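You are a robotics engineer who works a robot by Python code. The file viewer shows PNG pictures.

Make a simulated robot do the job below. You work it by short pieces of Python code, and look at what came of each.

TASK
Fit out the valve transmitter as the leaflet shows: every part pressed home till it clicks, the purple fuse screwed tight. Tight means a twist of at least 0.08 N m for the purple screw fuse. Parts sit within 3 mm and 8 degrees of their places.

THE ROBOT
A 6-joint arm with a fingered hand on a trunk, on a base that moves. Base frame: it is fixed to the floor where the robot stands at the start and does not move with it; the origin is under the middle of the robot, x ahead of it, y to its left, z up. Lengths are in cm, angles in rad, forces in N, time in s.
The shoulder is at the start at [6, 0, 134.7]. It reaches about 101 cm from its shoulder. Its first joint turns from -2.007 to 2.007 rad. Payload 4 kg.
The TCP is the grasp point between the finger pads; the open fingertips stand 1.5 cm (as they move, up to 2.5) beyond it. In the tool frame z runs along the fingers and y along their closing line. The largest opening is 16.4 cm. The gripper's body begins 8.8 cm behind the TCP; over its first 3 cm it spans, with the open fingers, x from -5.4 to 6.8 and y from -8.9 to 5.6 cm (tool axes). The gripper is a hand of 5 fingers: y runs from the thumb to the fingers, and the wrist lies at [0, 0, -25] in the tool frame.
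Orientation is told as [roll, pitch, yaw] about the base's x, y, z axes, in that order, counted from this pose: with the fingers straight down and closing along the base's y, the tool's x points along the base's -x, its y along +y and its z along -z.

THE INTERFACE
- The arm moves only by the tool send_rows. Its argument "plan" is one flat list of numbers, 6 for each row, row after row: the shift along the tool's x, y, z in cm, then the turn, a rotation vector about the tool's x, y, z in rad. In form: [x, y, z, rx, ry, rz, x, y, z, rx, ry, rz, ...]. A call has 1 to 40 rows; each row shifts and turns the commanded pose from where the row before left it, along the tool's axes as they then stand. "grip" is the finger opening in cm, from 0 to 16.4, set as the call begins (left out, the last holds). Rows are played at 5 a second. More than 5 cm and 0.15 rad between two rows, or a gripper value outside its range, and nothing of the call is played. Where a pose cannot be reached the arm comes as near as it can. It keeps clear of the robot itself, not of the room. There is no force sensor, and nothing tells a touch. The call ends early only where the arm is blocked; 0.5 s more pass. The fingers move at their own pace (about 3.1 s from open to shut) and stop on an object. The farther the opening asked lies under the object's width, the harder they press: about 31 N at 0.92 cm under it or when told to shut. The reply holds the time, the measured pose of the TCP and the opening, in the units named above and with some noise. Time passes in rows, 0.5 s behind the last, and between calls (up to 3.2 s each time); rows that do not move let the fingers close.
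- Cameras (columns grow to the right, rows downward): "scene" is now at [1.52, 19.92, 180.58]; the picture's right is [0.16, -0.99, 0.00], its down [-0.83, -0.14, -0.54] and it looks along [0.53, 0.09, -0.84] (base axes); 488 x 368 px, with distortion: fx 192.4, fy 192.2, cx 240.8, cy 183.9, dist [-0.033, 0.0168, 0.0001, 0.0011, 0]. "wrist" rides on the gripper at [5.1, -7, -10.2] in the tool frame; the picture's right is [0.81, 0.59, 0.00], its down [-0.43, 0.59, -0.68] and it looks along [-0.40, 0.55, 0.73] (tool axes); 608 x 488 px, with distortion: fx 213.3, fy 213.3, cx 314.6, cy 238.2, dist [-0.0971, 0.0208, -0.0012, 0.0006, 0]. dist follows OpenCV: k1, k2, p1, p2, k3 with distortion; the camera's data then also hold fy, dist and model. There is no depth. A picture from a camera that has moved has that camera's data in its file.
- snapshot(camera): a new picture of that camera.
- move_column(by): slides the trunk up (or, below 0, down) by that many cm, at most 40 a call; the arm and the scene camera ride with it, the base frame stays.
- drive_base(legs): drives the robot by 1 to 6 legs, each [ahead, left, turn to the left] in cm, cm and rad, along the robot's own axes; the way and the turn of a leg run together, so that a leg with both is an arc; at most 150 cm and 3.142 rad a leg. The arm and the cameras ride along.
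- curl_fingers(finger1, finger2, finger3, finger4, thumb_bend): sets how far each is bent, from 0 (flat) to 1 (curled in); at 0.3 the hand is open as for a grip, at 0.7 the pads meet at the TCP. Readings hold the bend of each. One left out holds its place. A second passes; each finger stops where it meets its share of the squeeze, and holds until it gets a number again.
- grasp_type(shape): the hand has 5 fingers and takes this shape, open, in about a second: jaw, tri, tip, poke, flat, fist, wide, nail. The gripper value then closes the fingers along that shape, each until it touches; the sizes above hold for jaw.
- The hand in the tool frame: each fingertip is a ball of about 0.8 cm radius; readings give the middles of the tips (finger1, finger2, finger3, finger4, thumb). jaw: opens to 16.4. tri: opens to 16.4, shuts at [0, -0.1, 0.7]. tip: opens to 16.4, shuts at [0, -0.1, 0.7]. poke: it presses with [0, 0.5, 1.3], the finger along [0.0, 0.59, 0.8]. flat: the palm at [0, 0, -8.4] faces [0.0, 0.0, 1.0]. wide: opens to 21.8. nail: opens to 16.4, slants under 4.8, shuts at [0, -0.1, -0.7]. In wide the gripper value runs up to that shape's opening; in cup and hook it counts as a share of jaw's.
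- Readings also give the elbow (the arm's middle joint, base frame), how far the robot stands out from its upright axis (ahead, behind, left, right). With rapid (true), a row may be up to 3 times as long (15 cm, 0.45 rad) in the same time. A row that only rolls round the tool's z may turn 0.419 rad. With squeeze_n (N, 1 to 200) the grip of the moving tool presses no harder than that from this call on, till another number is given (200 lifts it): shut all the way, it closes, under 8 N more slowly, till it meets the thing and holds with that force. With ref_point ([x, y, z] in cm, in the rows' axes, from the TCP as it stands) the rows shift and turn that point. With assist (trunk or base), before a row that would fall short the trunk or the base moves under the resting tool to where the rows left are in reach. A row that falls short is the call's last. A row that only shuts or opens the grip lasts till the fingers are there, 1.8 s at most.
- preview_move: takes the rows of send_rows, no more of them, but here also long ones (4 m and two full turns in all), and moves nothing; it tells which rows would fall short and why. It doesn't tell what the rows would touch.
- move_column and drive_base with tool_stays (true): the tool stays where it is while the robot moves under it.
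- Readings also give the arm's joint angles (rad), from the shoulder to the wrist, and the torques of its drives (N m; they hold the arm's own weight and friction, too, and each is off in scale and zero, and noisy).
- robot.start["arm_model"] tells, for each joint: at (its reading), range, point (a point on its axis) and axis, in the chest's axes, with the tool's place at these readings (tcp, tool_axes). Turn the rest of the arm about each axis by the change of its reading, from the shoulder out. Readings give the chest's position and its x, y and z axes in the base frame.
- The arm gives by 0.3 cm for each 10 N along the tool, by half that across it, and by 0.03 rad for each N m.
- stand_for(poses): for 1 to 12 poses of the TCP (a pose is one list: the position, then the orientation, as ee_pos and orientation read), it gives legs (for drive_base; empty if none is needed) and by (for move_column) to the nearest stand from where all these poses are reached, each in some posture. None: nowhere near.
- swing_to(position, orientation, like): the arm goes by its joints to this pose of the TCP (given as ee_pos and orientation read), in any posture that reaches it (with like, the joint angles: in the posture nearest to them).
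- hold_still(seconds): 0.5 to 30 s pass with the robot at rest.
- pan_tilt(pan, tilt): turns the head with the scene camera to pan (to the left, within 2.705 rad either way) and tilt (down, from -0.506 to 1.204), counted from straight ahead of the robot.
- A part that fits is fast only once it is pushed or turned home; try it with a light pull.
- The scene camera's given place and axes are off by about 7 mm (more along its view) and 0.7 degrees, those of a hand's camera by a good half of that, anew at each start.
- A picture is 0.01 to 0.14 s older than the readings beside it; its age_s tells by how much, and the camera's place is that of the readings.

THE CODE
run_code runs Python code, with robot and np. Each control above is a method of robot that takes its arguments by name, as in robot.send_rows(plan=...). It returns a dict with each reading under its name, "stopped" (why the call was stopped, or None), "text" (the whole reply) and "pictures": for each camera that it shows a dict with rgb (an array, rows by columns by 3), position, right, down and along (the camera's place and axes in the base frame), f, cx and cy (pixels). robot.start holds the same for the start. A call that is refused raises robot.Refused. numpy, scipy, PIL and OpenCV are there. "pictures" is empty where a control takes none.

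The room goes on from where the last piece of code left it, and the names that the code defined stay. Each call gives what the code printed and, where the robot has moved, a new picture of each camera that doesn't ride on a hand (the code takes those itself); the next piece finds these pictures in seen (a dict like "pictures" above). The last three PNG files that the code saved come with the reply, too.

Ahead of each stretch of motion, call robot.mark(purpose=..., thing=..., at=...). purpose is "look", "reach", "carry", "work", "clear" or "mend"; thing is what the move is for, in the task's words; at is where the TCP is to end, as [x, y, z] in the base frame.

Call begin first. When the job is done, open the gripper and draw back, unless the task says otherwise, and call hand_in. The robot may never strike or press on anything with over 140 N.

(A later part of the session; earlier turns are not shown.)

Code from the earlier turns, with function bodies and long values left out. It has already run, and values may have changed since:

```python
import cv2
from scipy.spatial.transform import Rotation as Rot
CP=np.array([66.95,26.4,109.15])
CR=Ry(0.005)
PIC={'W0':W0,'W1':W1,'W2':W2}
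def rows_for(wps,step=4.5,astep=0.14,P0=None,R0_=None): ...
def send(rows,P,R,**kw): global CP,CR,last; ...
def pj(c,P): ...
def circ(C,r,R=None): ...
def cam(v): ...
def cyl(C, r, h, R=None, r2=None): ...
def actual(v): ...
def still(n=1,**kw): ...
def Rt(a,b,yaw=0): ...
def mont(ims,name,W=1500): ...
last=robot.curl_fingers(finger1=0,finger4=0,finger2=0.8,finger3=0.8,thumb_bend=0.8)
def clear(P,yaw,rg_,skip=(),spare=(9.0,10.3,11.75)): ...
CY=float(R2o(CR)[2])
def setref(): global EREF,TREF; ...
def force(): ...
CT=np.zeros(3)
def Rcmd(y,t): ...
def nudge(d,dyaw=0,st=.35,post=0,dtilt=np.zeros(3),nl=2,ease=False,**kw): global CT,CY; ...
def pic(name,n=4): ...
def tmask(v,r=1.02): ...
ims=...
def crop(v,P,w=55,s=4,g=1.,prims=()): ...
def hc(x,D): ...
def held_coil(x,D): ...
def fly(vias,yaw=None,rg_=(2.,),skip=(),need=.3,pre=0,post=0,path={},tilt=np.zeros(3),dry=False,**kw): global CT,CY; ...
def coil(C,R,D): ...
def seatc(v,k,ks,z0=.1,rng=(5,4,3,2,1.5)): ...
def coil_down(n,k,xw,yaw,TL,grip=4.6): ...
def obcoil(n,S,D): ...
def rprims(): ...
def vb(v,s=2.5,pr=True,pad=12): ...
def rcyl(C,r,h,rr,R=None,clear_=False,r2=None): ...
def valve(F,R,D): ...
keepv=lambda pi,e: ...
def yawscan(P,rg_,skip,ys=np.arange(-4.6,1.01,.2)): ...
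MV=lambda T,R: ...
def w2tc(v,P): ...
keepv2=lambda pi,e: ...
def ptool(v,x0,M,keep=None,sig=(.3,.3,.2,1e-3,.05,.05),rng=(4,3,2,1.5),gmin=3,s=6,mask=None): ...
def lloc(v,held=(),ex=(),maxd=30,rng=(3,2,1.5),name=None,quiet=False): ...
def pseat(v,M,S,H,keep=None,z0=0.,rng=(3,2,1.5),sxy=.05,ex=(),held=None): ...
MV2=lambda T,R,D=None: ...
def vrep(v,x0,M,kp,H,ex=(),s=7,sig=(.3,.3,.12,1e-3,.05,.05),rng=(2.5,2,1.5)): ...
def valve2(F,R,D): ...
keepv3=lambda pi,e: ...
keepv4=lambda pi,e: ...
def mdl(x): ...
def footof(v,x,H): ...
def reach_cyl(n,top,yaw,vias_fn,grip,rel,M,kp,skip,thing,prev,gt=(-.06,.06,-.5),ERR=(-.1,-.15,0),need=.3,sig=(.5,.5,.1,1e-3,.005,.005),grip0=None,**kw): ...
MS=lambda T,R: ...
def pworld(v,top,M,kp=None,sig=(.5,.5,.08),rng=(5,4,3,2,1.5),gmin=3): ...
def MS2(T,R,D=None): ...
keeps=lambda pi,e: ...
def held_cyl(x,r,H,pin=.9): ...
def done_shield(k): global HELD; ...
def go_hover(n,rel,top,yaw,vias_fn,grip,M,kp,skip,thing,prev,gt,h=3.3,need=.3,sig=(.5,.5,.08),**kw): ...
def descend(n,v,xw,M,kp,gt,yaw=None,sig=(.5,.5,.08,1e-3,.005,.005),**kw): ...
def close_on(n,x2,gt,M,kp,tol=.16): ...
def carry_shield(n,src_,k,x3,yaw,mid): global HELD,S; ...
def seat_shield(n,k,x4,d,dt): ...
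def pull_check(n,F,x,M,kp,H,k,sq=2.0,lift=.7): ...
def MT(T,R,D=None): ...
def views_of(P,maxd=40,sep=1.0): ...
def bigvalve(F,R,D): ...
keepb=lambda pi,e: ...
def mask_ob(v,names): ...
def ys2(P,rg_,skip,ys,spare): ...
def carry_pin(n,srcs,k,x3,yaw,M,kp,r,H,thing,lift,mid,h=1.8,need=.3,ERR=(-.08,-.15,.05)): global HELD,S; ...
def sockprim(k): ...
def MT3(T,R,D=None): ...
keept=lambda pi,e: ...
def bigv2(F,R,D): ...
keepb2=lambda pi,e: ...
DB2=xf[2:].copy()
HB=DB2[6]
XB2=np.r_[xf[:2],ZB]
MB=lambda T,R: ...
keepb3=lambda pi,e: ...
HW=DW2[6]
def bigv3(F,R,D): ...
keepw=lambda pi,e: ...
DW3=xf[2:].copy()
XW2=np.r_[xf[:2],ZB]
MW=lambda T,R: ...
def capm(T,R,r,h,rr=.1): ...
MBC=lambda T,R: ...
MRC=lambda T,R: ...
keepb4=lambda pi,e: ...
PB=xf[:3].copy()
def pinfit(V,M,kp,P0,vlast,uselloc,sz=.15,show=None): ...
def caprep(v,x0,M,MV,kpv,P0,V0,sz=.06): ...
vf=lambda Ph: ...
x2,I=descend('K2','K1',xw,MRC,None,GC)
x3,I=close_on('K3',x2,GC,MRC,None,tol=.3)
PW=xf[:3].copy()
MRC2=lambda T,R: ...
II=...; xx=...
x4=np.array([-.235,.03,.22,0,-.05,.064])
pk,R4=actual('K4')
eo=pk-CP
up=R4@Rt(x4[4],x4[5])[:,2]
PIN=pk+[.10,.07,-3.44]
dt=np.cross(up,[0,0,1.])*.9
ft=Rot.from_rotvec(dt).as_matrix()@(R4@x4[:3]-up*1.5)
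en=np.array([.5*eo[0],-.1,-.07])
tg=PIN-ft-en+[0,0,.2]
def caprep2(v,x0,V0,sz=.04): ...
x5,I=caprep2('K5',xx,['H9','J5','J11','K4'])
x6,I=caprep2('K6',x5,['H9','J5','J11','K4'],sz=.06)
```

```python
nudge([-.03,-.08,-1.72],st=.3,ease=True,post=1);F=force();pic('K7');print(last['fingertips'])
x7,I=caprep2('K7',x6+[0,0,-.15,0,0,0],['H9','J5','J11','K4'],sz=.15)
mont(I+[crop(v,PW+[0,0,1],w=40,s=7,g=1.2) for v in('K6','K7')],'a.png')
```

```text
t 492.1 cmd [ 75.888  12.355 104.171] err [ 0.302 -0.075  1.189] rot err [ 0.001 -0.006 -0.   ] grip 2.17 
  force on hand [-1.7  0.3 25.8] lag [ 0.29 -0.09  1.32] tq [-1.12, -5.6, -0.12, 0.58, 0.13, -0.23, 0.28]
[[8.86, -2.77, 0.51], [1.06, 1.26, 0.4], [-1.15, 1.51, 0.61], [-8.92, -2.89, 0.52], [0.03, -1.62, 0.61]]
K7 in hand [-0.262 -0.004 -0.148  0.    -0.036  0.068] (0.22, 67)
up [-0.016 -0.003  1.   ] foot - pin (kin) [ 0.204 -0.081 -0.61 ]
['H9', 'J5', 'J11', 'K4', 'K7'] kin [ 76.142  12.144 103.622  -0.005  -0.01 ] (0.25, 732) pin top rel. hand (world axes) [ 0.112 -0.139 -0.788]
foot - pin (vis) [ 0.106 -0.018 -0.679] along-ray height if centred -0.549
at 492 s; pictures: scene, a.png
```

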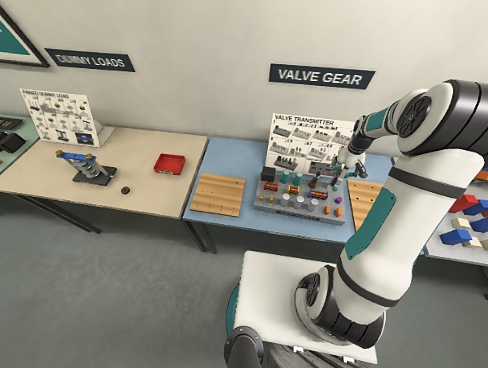

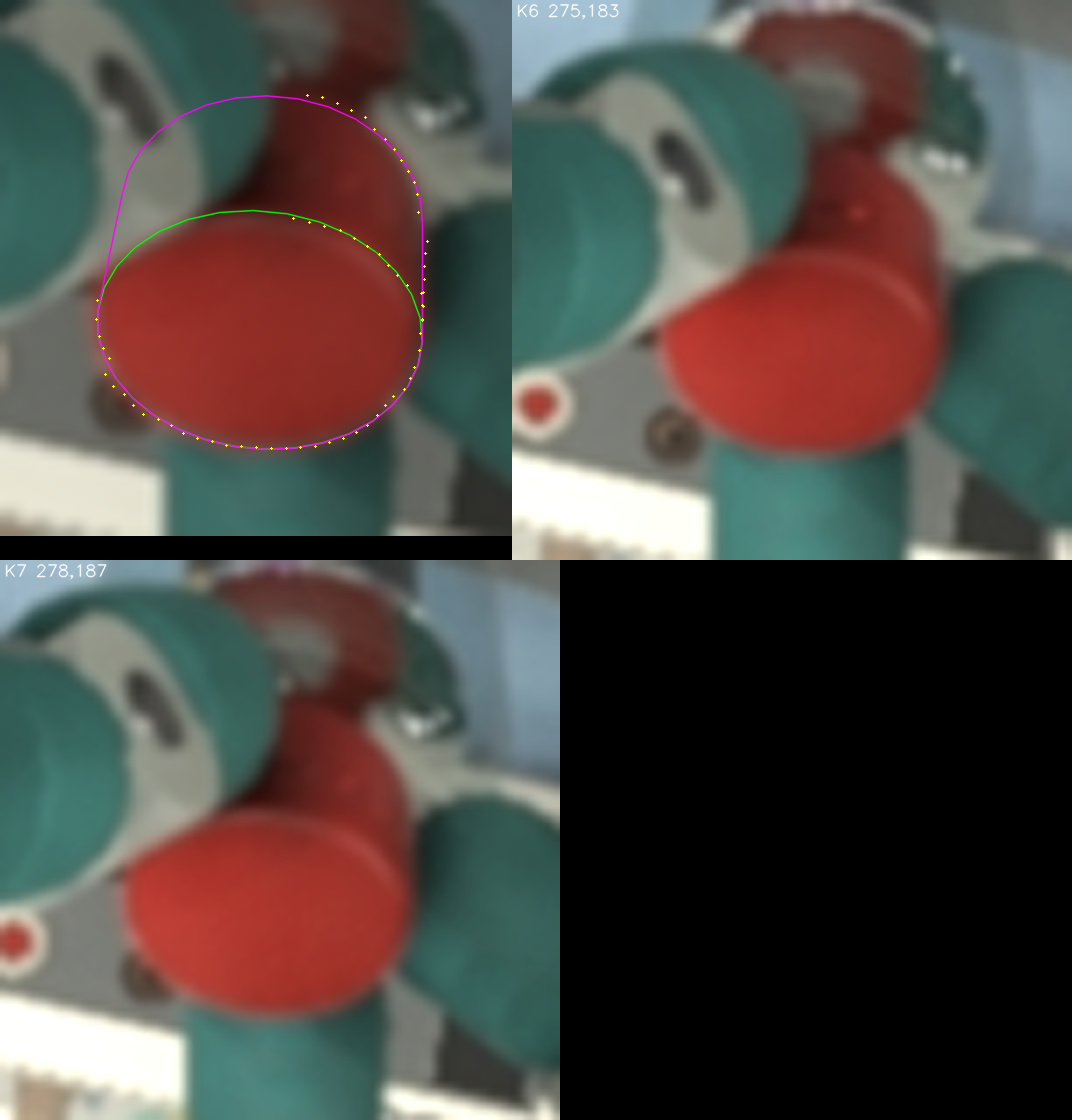

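```python
Rw=Rot.from_rotvec([-.006,-.012,0]).as_matrix()
def pinmodel(x):
    P=np.array(x[:3]);z=Rw[:,2];D=DW3
    F=P-z*HW
    return [cyl(F+z*(D[5]-D[6]),D[2],D[5]-D[6]-D[3],Rw),rcyl(F+z*(D[5]+D[6]/2),D[4],D[6],D[6]/2,Rw),rcyl(P+z*x[4],x[5],x[4]-x[3]+x[6],x[6],Rw),cyl(P+z*(x[3]+.3),x[5],.3,Rw)]
kpp=lambda pi,e: not((pi==0 and e[0]==e[2]=='t') or (pi==2 and e[0]==e[2]=='b') or (pi==3 and not(e[0]==e[2]=='b')))
V=['J5','J6','J7','J11','H9']
ims=[crop(v,PW+[0,0,.3],w=34,s=7,g=1.3,prims=pinmodel(np.r_[PW,.2,1.03,.48,.1])[1:]) for v in V]+[crop(v,PW+[0,0,.3],w=34,s=7,g=1.3) for v in V]
mont(ims,'a.png')
mont([crop(v,XW2+[0,0,HW],w=30,s=8,g=1.1) for v in('T1','S2','D1','D2','E1','H2')],'b.png')
```

```text
Traceback (most recent call last):
  File "code285", line 8, in <module>
    ims=[crop(v,PW+[0,0,.3],w=34,s=7,g=1.3,prims=pinmodel(np.r_[PW,.2,1.03,.48,.1])[1:]) for v in V]+[crop(v,PW+[0,0,.3],w=34,s=7,g=1.3) for v in V]
         ~~~~^^^^^^^^^^^^^^^^^^^^^^^^^^^^^^^^^^^^^^^^^^^^^^^^^^^^^^^^^^^^^^^^^^^^^^^^^^^
  File "code116", line 3, in crop
    I=view(v,None,prims,b,s,g);cv2.putText(I,f'{v} {b[0]},{b[1]}',(4,16),0,.55,(255,255,255),1,cv2.LINE_AA);return I
  File "code61", line 37, in view
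    c=dict(cam(v));c['rgb']=np.clip(c['rgb']*float(g),0,255).astype(np.uint8);return overlay(c,prims,name,box_,s)
                                                                                     ~~~~~~~^^^^^^^^^^^^^^^^^^^^^
  File "code14", line 53, in overlay
    for kind,t,b,n in prims:
        ^^^^^^^^^^
ValueError: too many values to unpack (expected 4)
at 492 s; pictures: none, as the robot has not moved
```

```python
def ringcrop(v,C,R,rings,w=34,s=8,g=1.3):
    c=cam(v);uv=pj(c,C)[0].round().astype(int);b=(max(0,uv[0]-w),max(0,uv[1]-w),min(608,uv[0]+w),min(488,uv[1]+w))
    im=np.clip(PIC[v]['rgb'][b[1]:b[3],b[0]:b[2]]*float(g),0,255).astype(np.uint8);im=cv2.resize(im,None,fx=s,fy=s,interpolation=cv2.INTER_CUBIC)
    for h,r,col in rings:
        q=pj(c,circ(C+R[:,2]*h,r,R));q=((q-b[:2]+.5)*s-.5)
        for a in q[::2]: cv2.circle(im,(int(round(a[0])),int(round(a[1]))),1,col,-1)
    cv2.putText(im,v,(4,16),0,.55,(255,255,0),1,cv2.LINE_AA);return im
rg_w=[(0,.48,(255,0,0)),(1.0,.48,(0,255,0)),(DW3[5]-HW,DW3[4],(255,0,255))]
mont([ringcrop(v,PW,Rw,rg_w,w=40,s=6) for v in['J5','J6','J7','J11','H9','K4']],'a.png')
mont([ringcrop(v,XW2+[0,0,HW],np.eye(3),rg_w,w=30,s=8,g=1.1) for v in('T1','S2','D1','D2','E1','H2')],'b.png')
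```

```text
at 492 s; pictures: a.png, b.png
```

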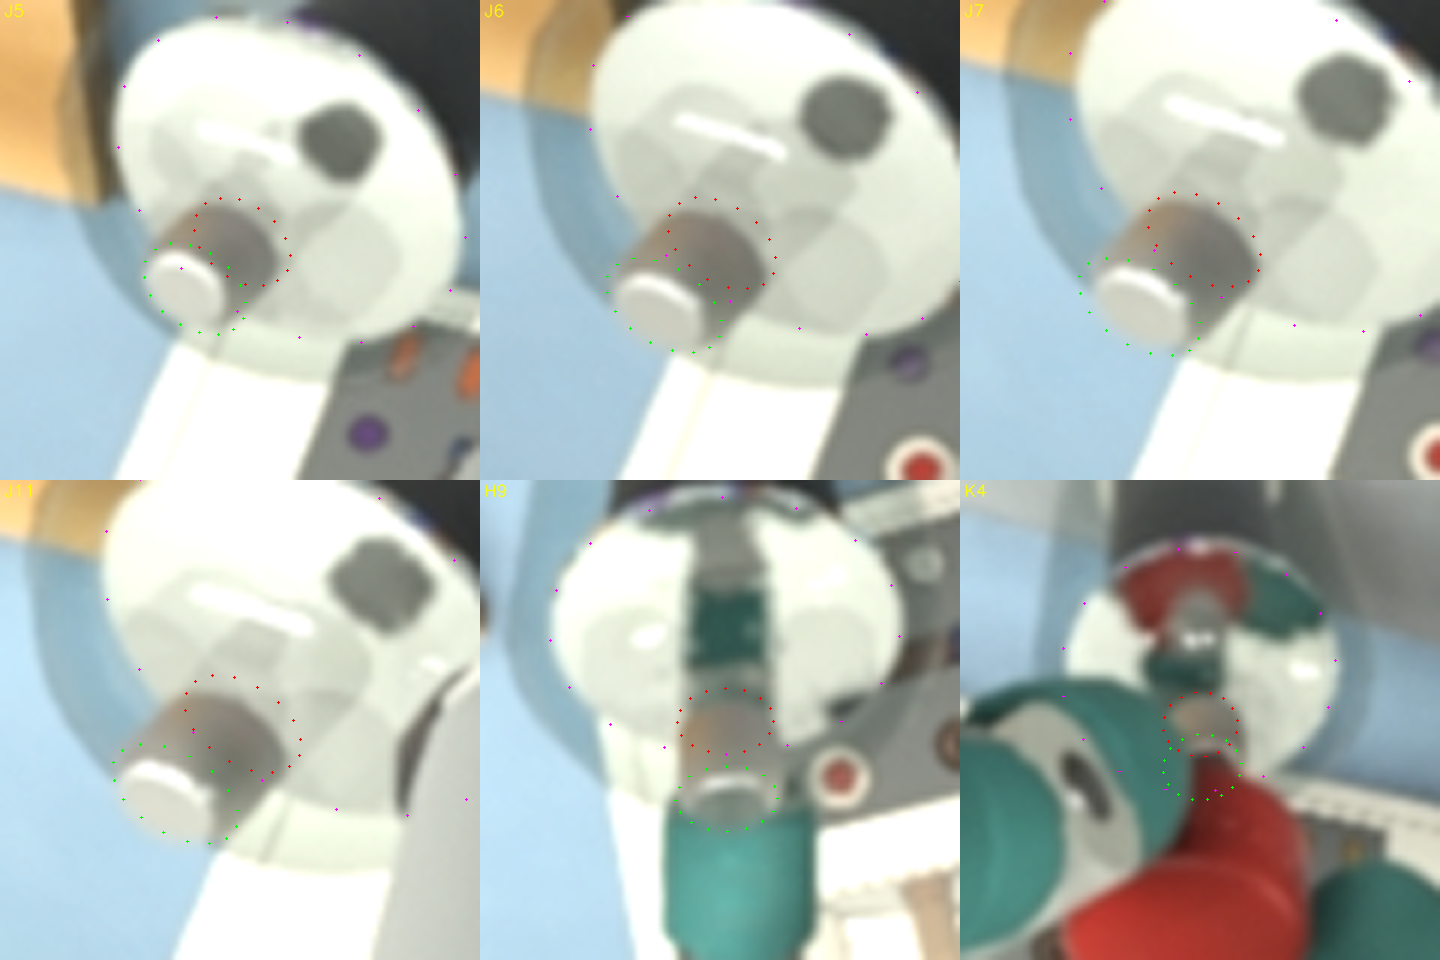

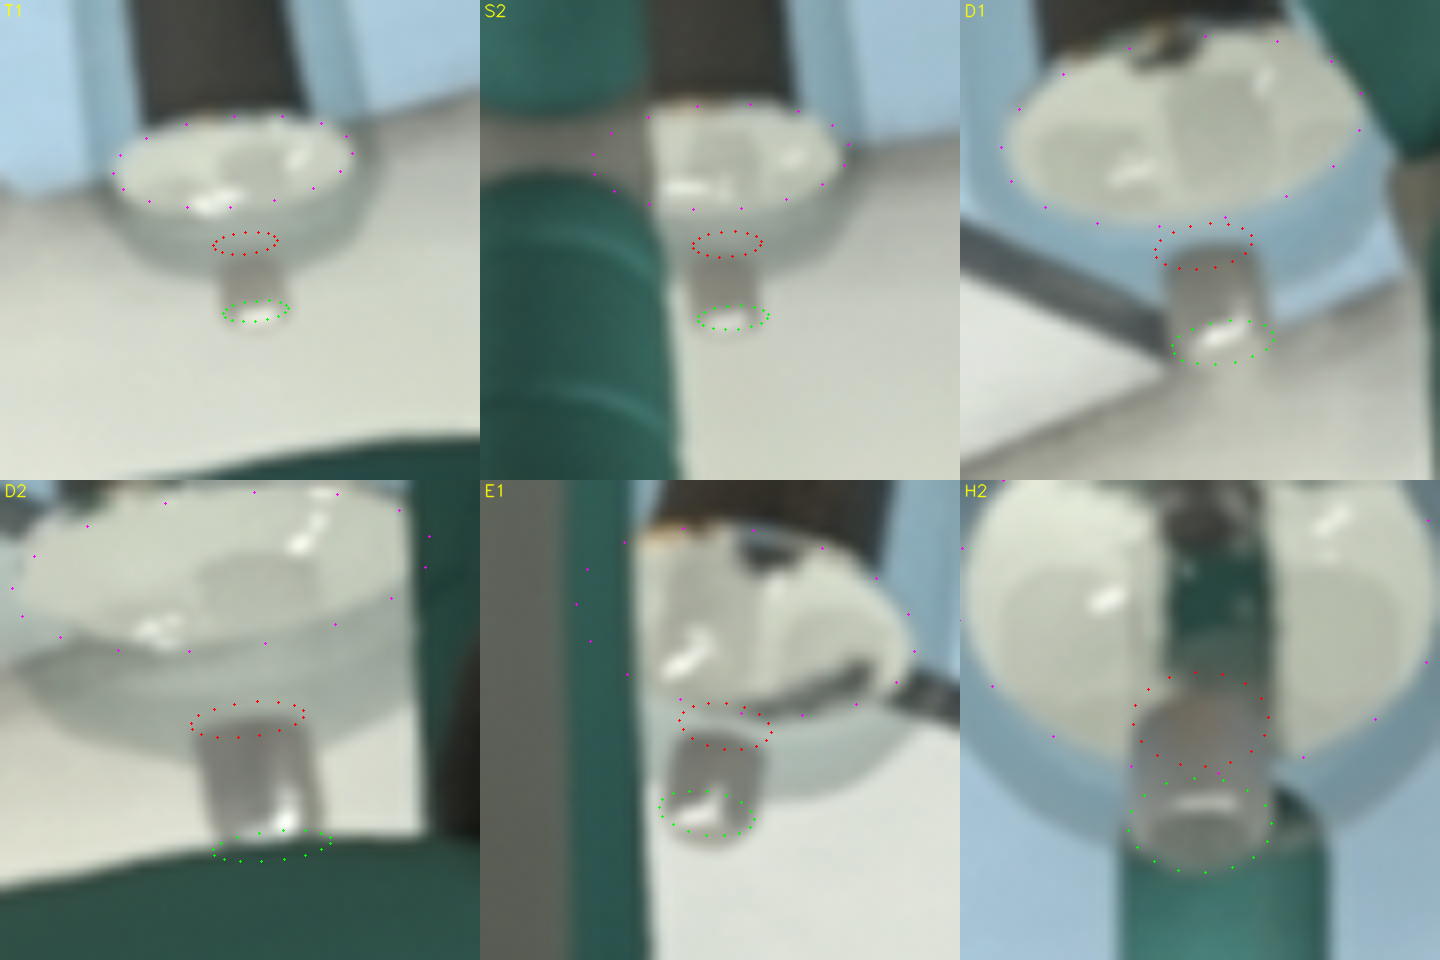

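```python
def joint(v,MV,kpv,P0,rc,h0,t0=(0,0),capmask=True):
    def mod(x):
        R=Rot.from_rotvec([x[3],x[4],0]).as_matrix();Rc=Rot.from_rotvec([x[6],x[7],0]).as_matrix();P=np.array(x[:3]);vp=MV(P,R)
        return vp[:3]+[rcyl(P+R[:,2]*x[5]+Rc[:,2]*1.5,rc,1.5,.085,Rc)]
    m=tmask(v,1.0)
    xv,e,I=efit3(mod,np.r_[P0,t0,h0,t0],[.25,.25,.05,.02,.02,.3,.03,.03],[cam(v)],masks=[m],rng=(2.5,2,1.5,1.2),keep=lambda pi,e:pi==3 or kpv(pi,e),s=6,gmin=2)
    print(v,'valve',xv[:3]-P0,xv[3:5],'cap foot above ref',round(xv[5],3),'cap tilt',xv[6:],e);return I
II=[]
for v,h in(('K5',1.2),('K6',.58),('K7',.4)): II+=joint(v,MW,keepw,PW,1.271,h,(-.006,-.012))
for v,h in(('J7',.45),('J9',.15),('J10b',.15),('J11',.15),('K4',.15),('K7',.15)): II+=joint(v,MB,keepb4,PB,.873,h)
mont(II,'a.png')
rg_b=[(0,.287,(255,0,0)),(.9,.287,(0,255,0)),(DB2[4]-HB,DB2[3],(255,0,255))]
mont([ringcrop(v,XB2+[0,0,HB],np.eye(3),rg_b,w=30,s=8,g=1.1) for v in('F24','F18','E2','F11','T1')if 10<pj(cam(v),XB2+[0,0,HB])[0][0]<600]+[ringcrop(v,PB,np.eye(3),rg_b,w=30,s=8,g=1.3) for v in('H9','J1','E9')],'b.png')
```

```text
K5 valve [-0.066  0.036  0.   ] [ 0.002 -0.023] cap foot above ref 1.262 cap tilt [ 0.004 -0.011] (0.29, 146)
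K6 valve [-0.007  0.096 -0.002] [-0.01 -0.02] cap foot above ref 0.575 cap tilt [-0.016 -0.02 ] (0.22, 146)
K7 valve [ 0.165 -0.082  0.011] [ 0.002 -0.004] cap foot above ref 0.404 cap tilt [-0.006 -0.018] (0.2, 156)
J7 valve [-0.003 -0.048  0.009] [-0.003  0.021] cap foot above ref 0.465 cap tilt [-0.003 -0.001] (0.18, 98)
J9 valve [ 0.104 -0.047  0.012] [-0.001  0.022] cap foot above ref 0.067 cap tilt [-0.002 -0.002] (0.22, 98)
J10b valve [ 0.104 -0.071  0.008] [-0.003  0.018] cap foot above ref 0.076 cap tilt [-0.001 -0.002] (0.2, 101)
J11 valve [ 0.052 -0.078  0.008] [-0.007  0.018] cap foot above ref 0.048 cap tilt [-0.002 -0.001] (0.16, 112)
K4 valve [-0.027 -0.137 -0.011] [-0.006 -0.002] cap foot above ref 0.099 cap tilt [ 0.    -0.002] (0.25, 88)
K7 valve [ 0.034 -0.103 -0.012] [-0.003  0.001] cap foot above ref 0.197 cap tilt [-0.005 -0.002] (0.25, 104)
at 492 s; pictures: b.png
```

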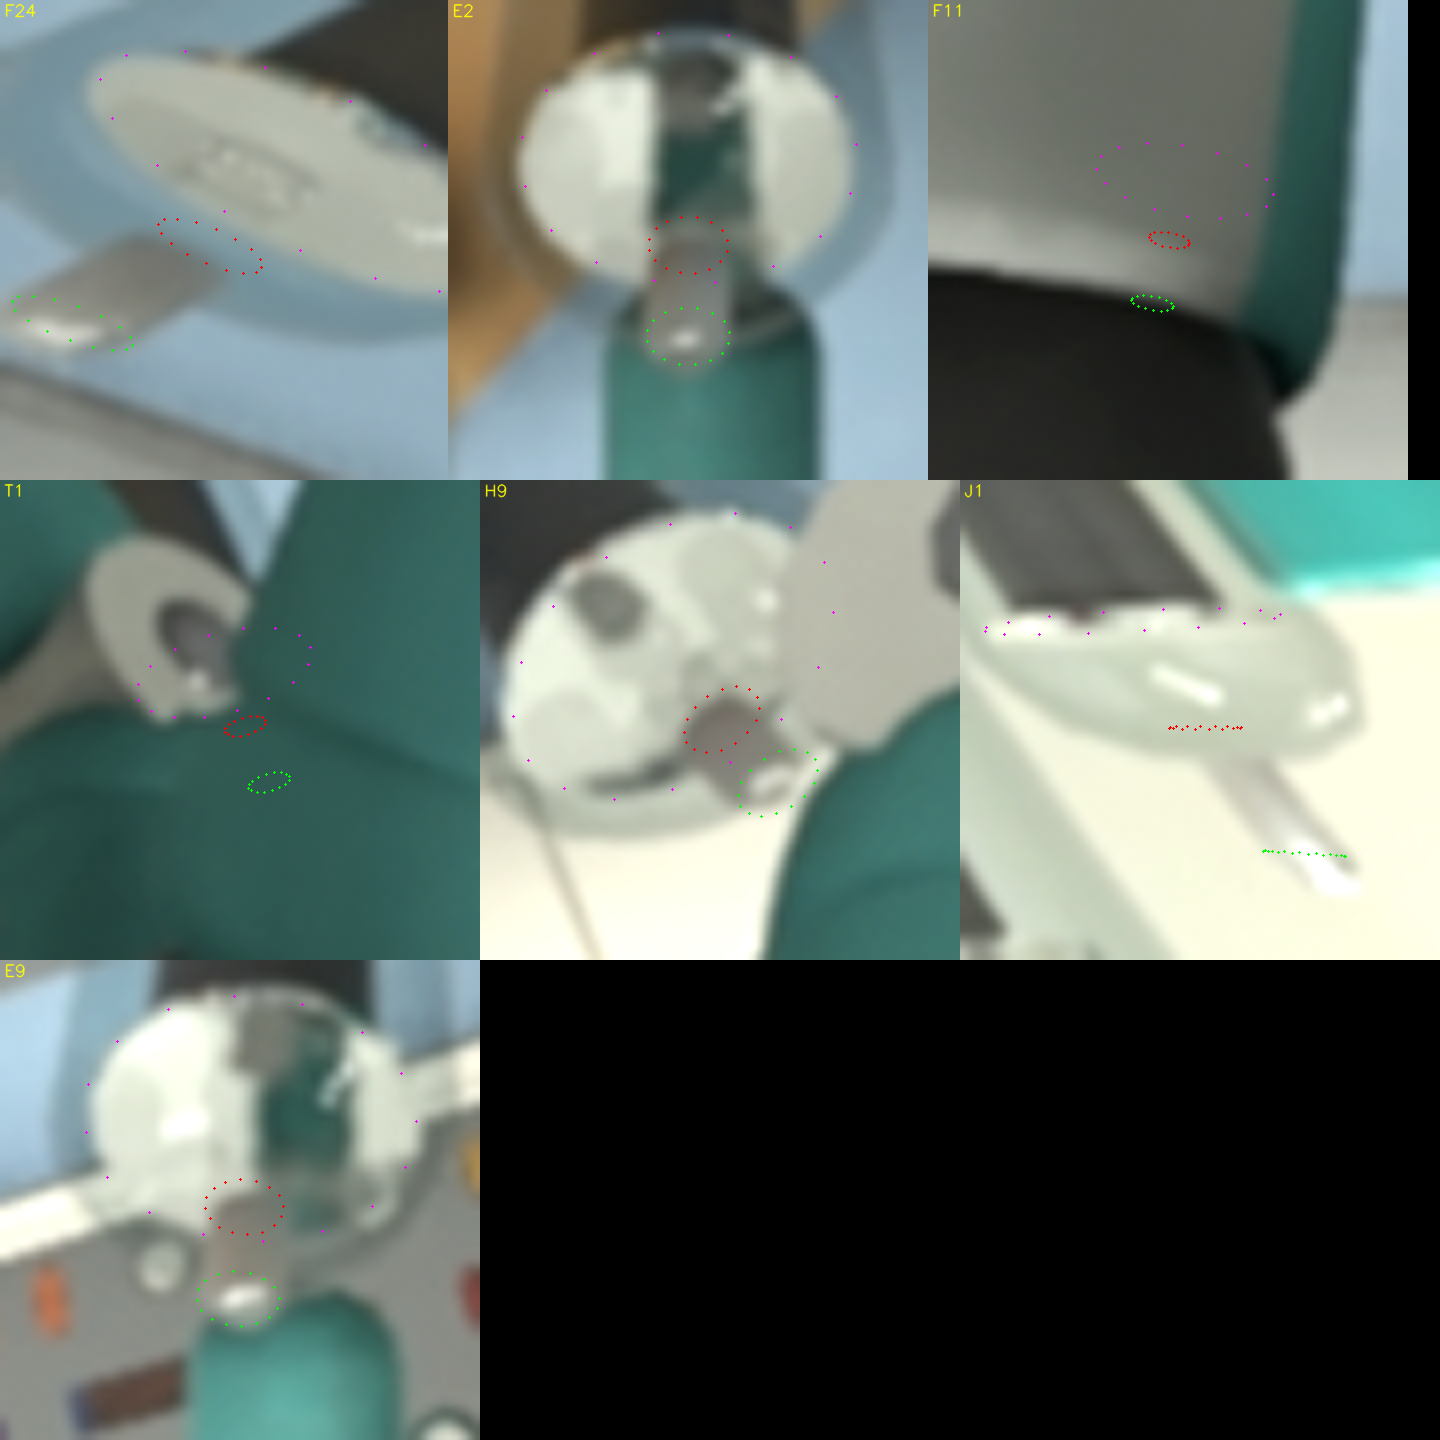

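```python
nudge([-.22,.1,-.36],st=.15,post=1);F=force();pic('K8');print(last['fingertips'])
I=joint('K8',MW,keepw,PW,1.271,.3,(-.006,-.012))
x8,I2=ptool('K8',x7,MRC2,None,sig=(.2,.2,.15,1e-3,.08,.08),s=6,rng=(2,1.5,1.2),mask=tmask('K8',1.0))
mont(I+[crop(v,PW+[0,0,1],w=40,s=7,g=1.2) for v in('K7','K8')],'a.png')
```

```text
t 493.0 cmd [ 75.668  12.455 103.811] err [ 0.272 -0.165  1.419] rot err [-0.    -0.015  0.003] grip 2.17 
  force on hand [ 2.5 -1.  31.1] lag [ 0.26 -0.18  1.55] tq [-0.5, -2.25, -0.33, 4.74, 0.35, 0.94, 0.21]
[[8.86, -2.77, 0.51], [0.92, 1.28, 0.45], [-1.15, 1.51, 0.61], [-8.92, -2.89, 0.52], [0.03, -1.62, 0.61]]
K8 valve [ 0.164 -0.097  0.012] [-0.001 -0.009] cap foot above ref 0.401 cap tilt [-0.011 -0.017] (0.18, 158)
K8 in hand [-0.322 -0.047 -0.307  0.    -0.028  0.07 ] (0.2, 66)
at 493 s; pictures: scene, a.png
```

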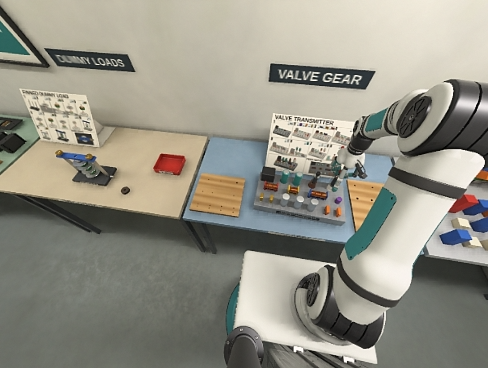

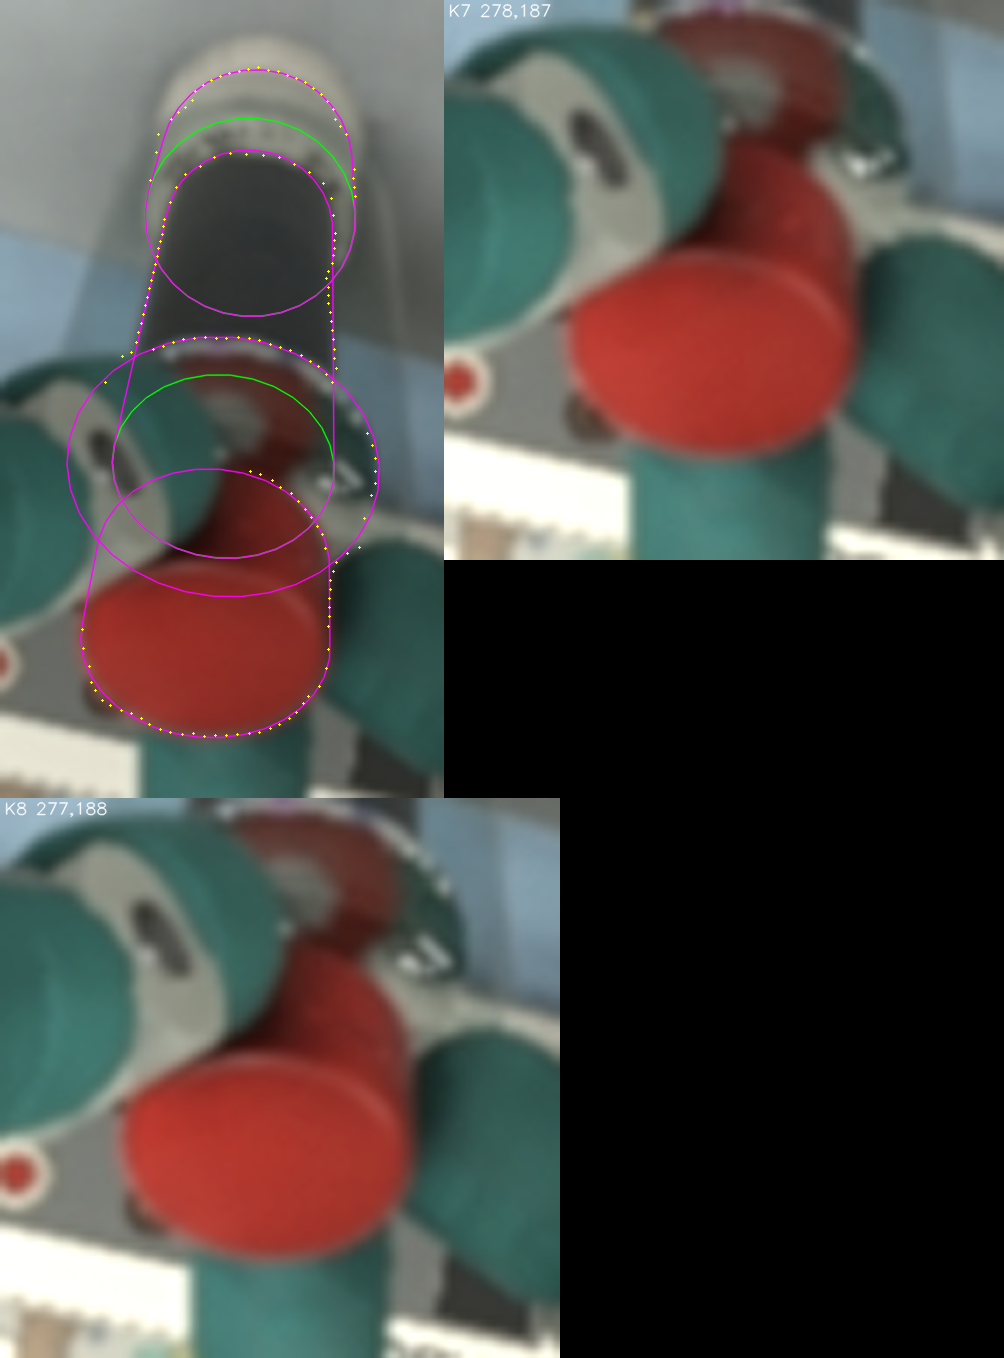

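```python
nudge([.18,-.08,1.2],st=.25,post=1,grip=0,squeeze_n=2.0);force();pic('K9a')
nudge([0,0,.6],st=.17);force();pic('K9b');print(last['fingertips'])
II=[]
for v in('K9a','K9b'):
    II+=joint(v,MW,keepw,PW,1.271,.4,(-.006,-.012))
    x8,I2=ptool(v,x8+[0,0,.1,0,0,0],MRC2,None,sig=(.2,.2,.2,1e-3,.08,.08),s=6,rng=(3,2,1.5,1.2),mask=tmask(v,1.0))
mont(II+[crop(v,PW+[0,0,1],w=40,s=7,g=1.2) for v in('K9a','K9b')],'a.png')
```

```text
t 494.7 cmd [ 75.848  12.375 105.011] err [ 0.062 -0.145  0.179] rot err [ 0.004 -0.002  0.001] grip 2.1 
  force on hand [1.6 0.1 7.3] lag [ 0.05 -0.16  0.31] tq [-0.43, -14.56, -0.41, -4.21, -0.12, 0.44, 0.25]
t 495.9 cmd [ 75.848  12.375 105.611] err [-0.038 -0.065 -0.181] rot err [0.004 0.005 0.002] grip 1.94 
  force on hand [ 1.  -0.4 -4. ] lag [-0.05 -0.08 -0.05] tq [-0.8, -20.55, -0.52, -8.33, -0.14, 0.25, 0.3]
[[10.45, -3.39, -0.53], [1.12, 1.61, 0.62], [-1.2, 1.73, 0.81], [-10.36, -3.44, -0.44], [0.0, -1.79, 0.82]]
K9a valve [ 0.032 -0.162 -0.002] [ 0.004 -0.009] cap foot above ref 0.389 cap tilt [-0.017 -0.021] (0.17, 159)
K9a in hand [-0.272 -0.042 -0.356  0.    -0.02   0.062] (0.25, 70)
K9b valve [-0.033 -0.114  0.001] [ 0.002 -0.019] cap foot above ref 0.423 cap tilt [-0.013 -0.027] (0.2, 154)
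K9b in hand [-0.212 -0.15  -0.315  0.    -0.024  0.055] (0.23, 73)
at 496 s; pictures: scene, a.png
```

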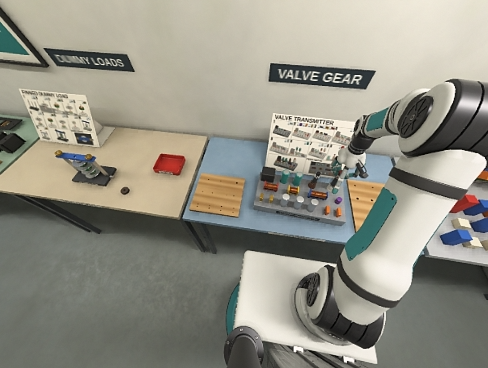

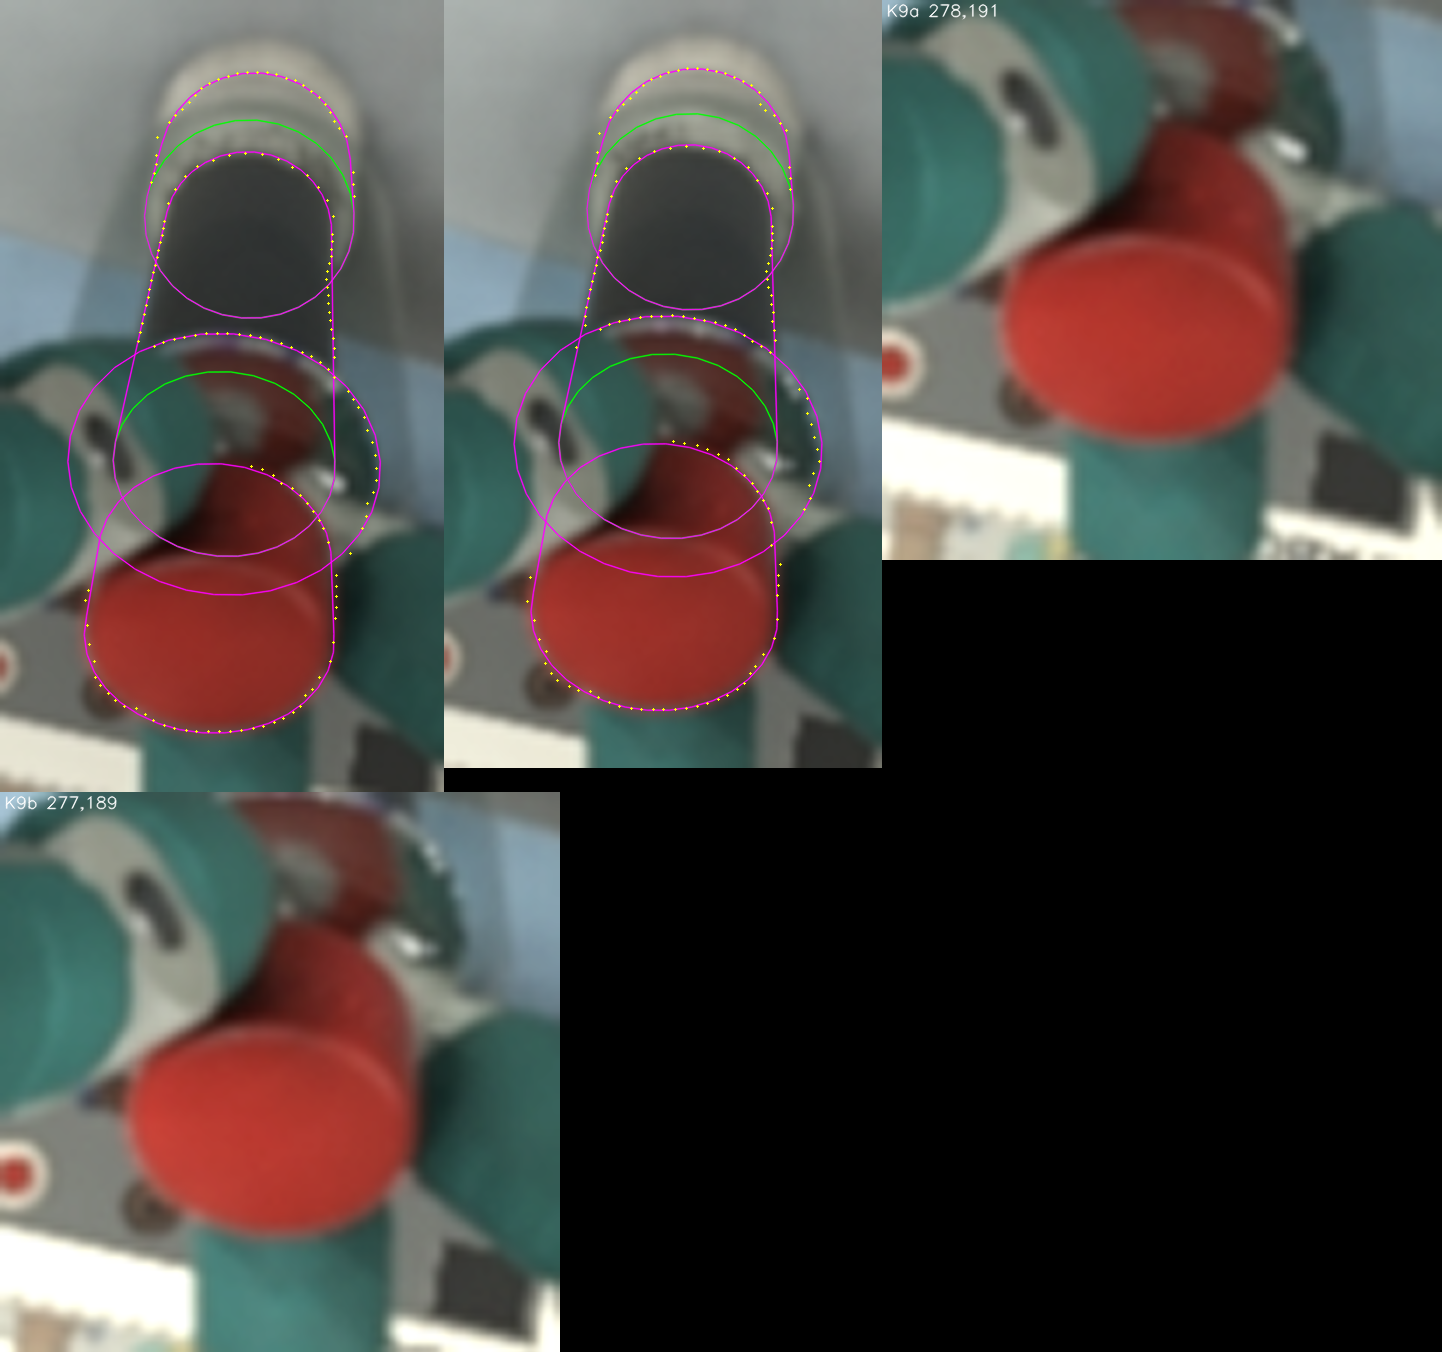

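```python
nudge([0,0,.6],st=.17);force();pic('K9c');print(last['fingertips'])
II=joint('K9c',MW,keepw,PW,1.271,.45,(-.006,-.012))
x9,I2=ptool('K9c',x8+[0,0,.4,0,0,0],MRC2,None,sig=(.2,.2,.3,1e-3,.08,.08),s=6,rng=(5,4,3,2,1.5,1.2),mask=tmask('K9c',1.0))
mont(II+I2+[crop(v,PW+[0,0,1],w=40,s=7,g=1.2) for v in('K9b','K9c')],'a.png')
```

```text
t 497.1 cmd [ 75.848  12.375 106.211] err [ 0.052 -0.105 -0.181] rot err [0.004 0.005 0.002] grip 1.93 
  force on hand [ 0.5 -0.3 -4.5] lag [ 0.04 -0.12 -0.05] tq [-0.95, -20.08, -0.25, -9.19, -0.15, 0.18, 0.33]
[[10.45, -3.39, -0.53], [1.12, 1.61, 0.62], [-1.2, 1.73, 0.81], [-10.36, -3.44, -0.44], [0.0, -1.79, 0.82]]
K9c valve [-0.034 -0.093  0.003] [ 0.008 -0.022] cap foot above ref 0.406 cap tilt [-0.002 -0.024] (0.23, 148)
K9c in hand [-0.149 -0.146  0.293  0.    -0.025  0.054] (0.22, 65)
at 497 s; pictures: scene, a.png
```

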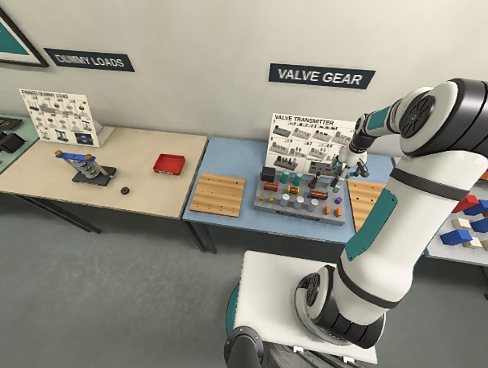

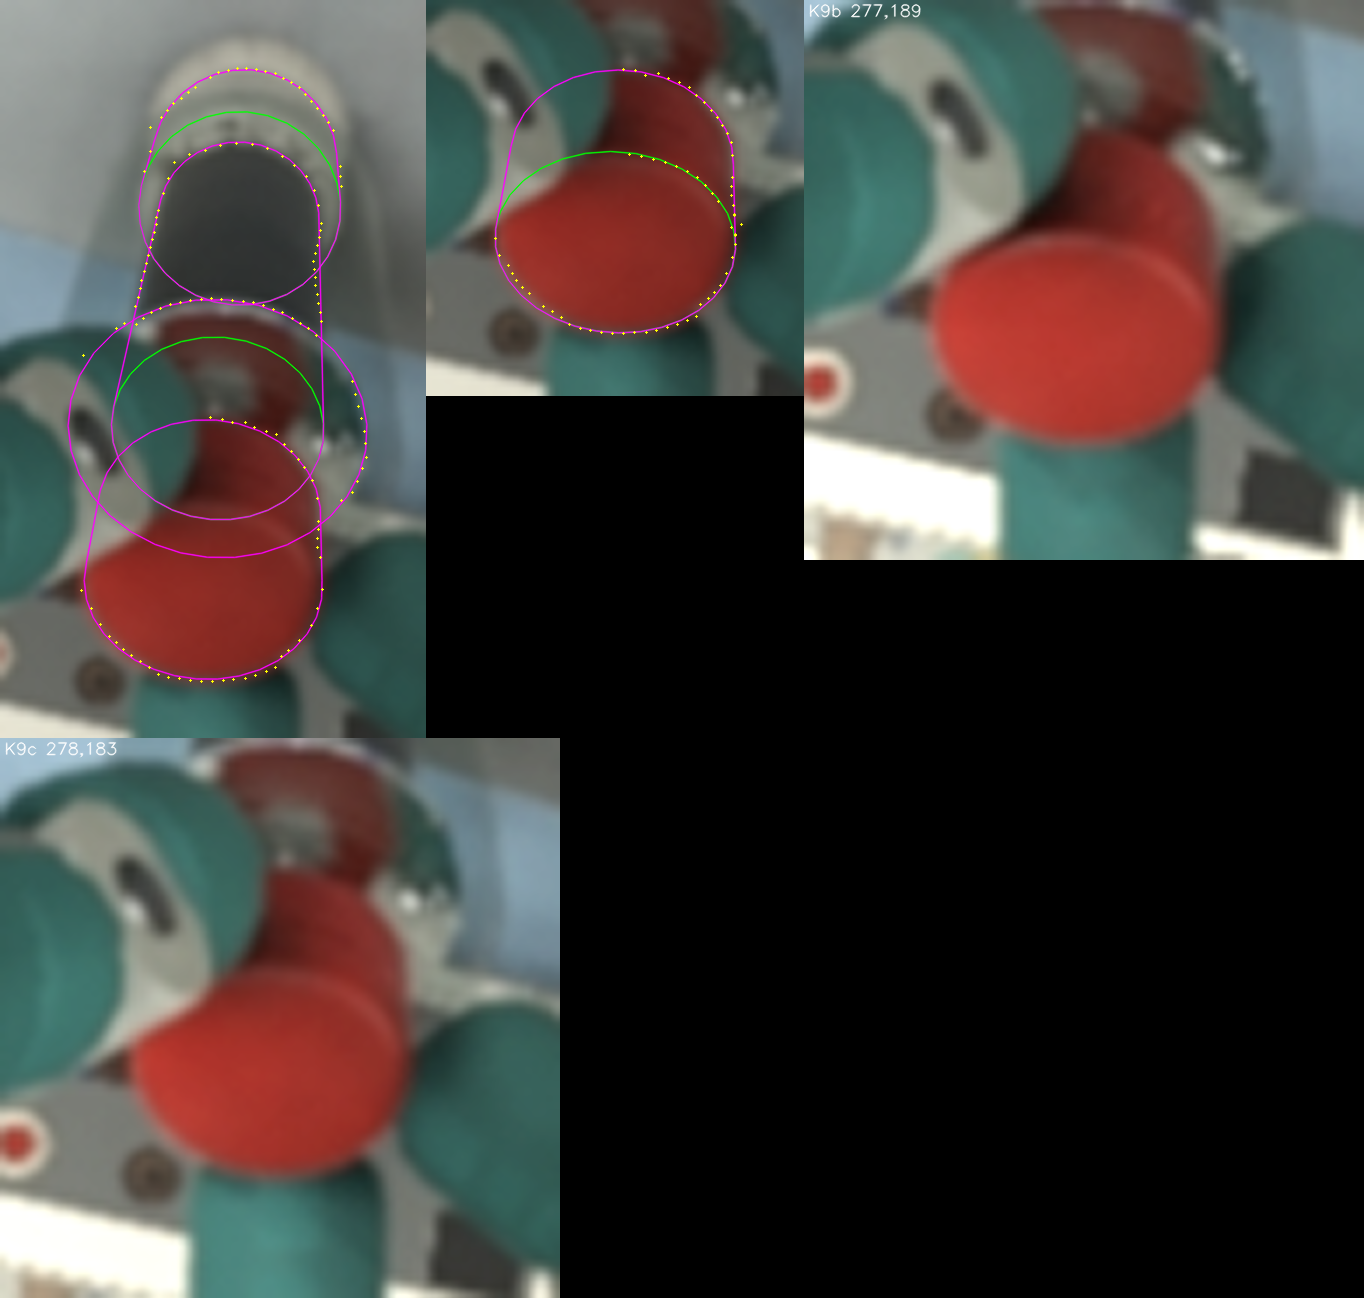

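```python
robot.mark(purpose='work',thing='red cap',at=[float(a) for a in CP+[.15,-.25,1.3]])
off=CR@np.array([-.08,-.15,0]);off[2]=0;print(off)
W=[(CP+off*k+[0,0,z],Rcmd(CY,CT*(1-k)),4.99) for z,k in((.45,0),(.95,.15),(1.4,.6),(1.75,1),(1.85,1))]
rows,P,R=rows_for(W,astep=.1499);r=send(rows,P,R);CT=np.zeros(3)
r=still(2,grip=0,squeeze_n=200);print(r['fingertips']);pic('K10');setref()
II=joint('K10',MW,keepw,PW,1.271,.4,(-.006,-.012))
mont(II+[crop('K10',PW+[0,0,1],w=50,s=7,g=1.2)],'a.png')
```

```text
[-0.036 -0.166  0.   ]
t 498.6 cmd [ 75.813  12.21  108.061] err [-0.043 -0.11  -0.011] rot err [-0.001  0.003  0.003] grip 0.46 
t 499.5 cmd [ 75.813  12.21  108.061] err [-0.043 -0.1   -0.031] rot err [-0.001  0.003  0.003] grip 0.0 
[[10.72, -3.43, -0.58], [0.59, 0.61, 0.81], [-0.66, 0.55, 0.82], [-10.68, -3.51, -0.66], [0.07, -0.04, 0.52]]
K10 valve [-0.088 -0.106 -0.015] [ 0.002 -0.022] cap foot above ref 0.318 cap tilt [-0.002 -0.009] (0.24, 122)
at 499 s; pictures: scene, a.png
```

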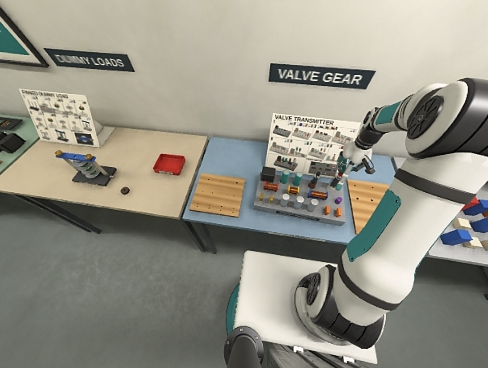

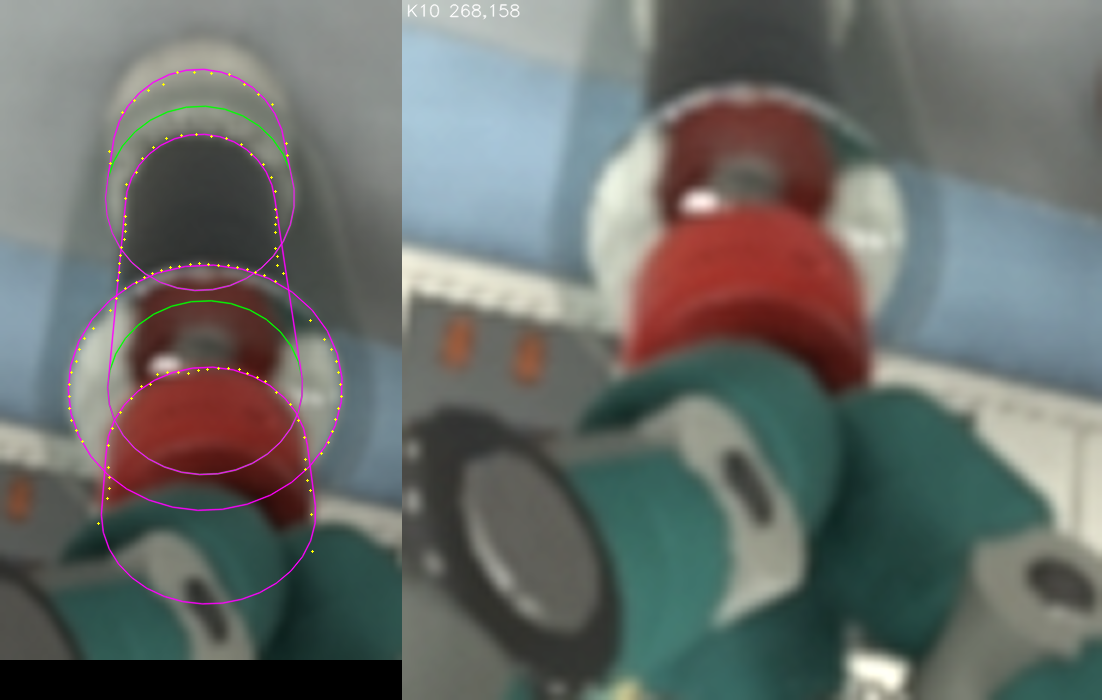

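```python
p,R=actual('K10');ax=PW+[-.13,-.106,1.8];t=R.T@(ax-p);print('axis in tool',t)
sh=R@np.r_[t[:2]-[-.1,.25],0];sh[2]=0;print(sh)
W=[(CP+sh*k+[dx,0,-z],Rcmd(CY,CT),4.99) for z,k,dx in((.35,.7,0),(.8,1,0),(1.2,1,-.03),(1.6,1,-.08),(2.0,1,-.13),(2.35,1,-.17),(2.6,1,-.2),(2.6,1,-.2))]
rows,P,R=rows_for(W,astep=.1499);r=send(rows,P,R);F=force();pic('K11');print(r['fingertips'])
II=joint('K11',MW,keepw,PW,1.271,.32,(-.006,-.012))
mont(II+[crop(v,PW+[0,0,1],w=40,s=7,g=1.2) for v in('K10','K11')],'a.png')
```

```text
axis in tool [-0.168  0.075  2.564]
[-0.06  -0.178  0.   ]
t 501.4 cmd [ 75.553  12.032 105.461] err [ 0.407 -0.032  1.749] rot err [ 0.002 -0.025  0.002] grip 0.0 
  force on hand [ 4.9  2.  38.9] lag [0.45  0.068 1.78 ] tq [1.31, 2.3, 0.0, 7.39, -0.74, 1.17, 0.23]
[[8.92, -2.96, 0.35], [0.61, 0.63, 0.67], [-0.66, 0.55, 0.82], [-8.95, -2.99, 0.53], [0.07, -0.04, 0.52]]
K11 valve [ 0.106 -0.087 -0.007] [ 0.002 -0.007] cap foot above ref 0.3 cap tilt [-0.003 -0.01 ] (0.19, 139)
at 501 s; pictures: scene, a.png
```

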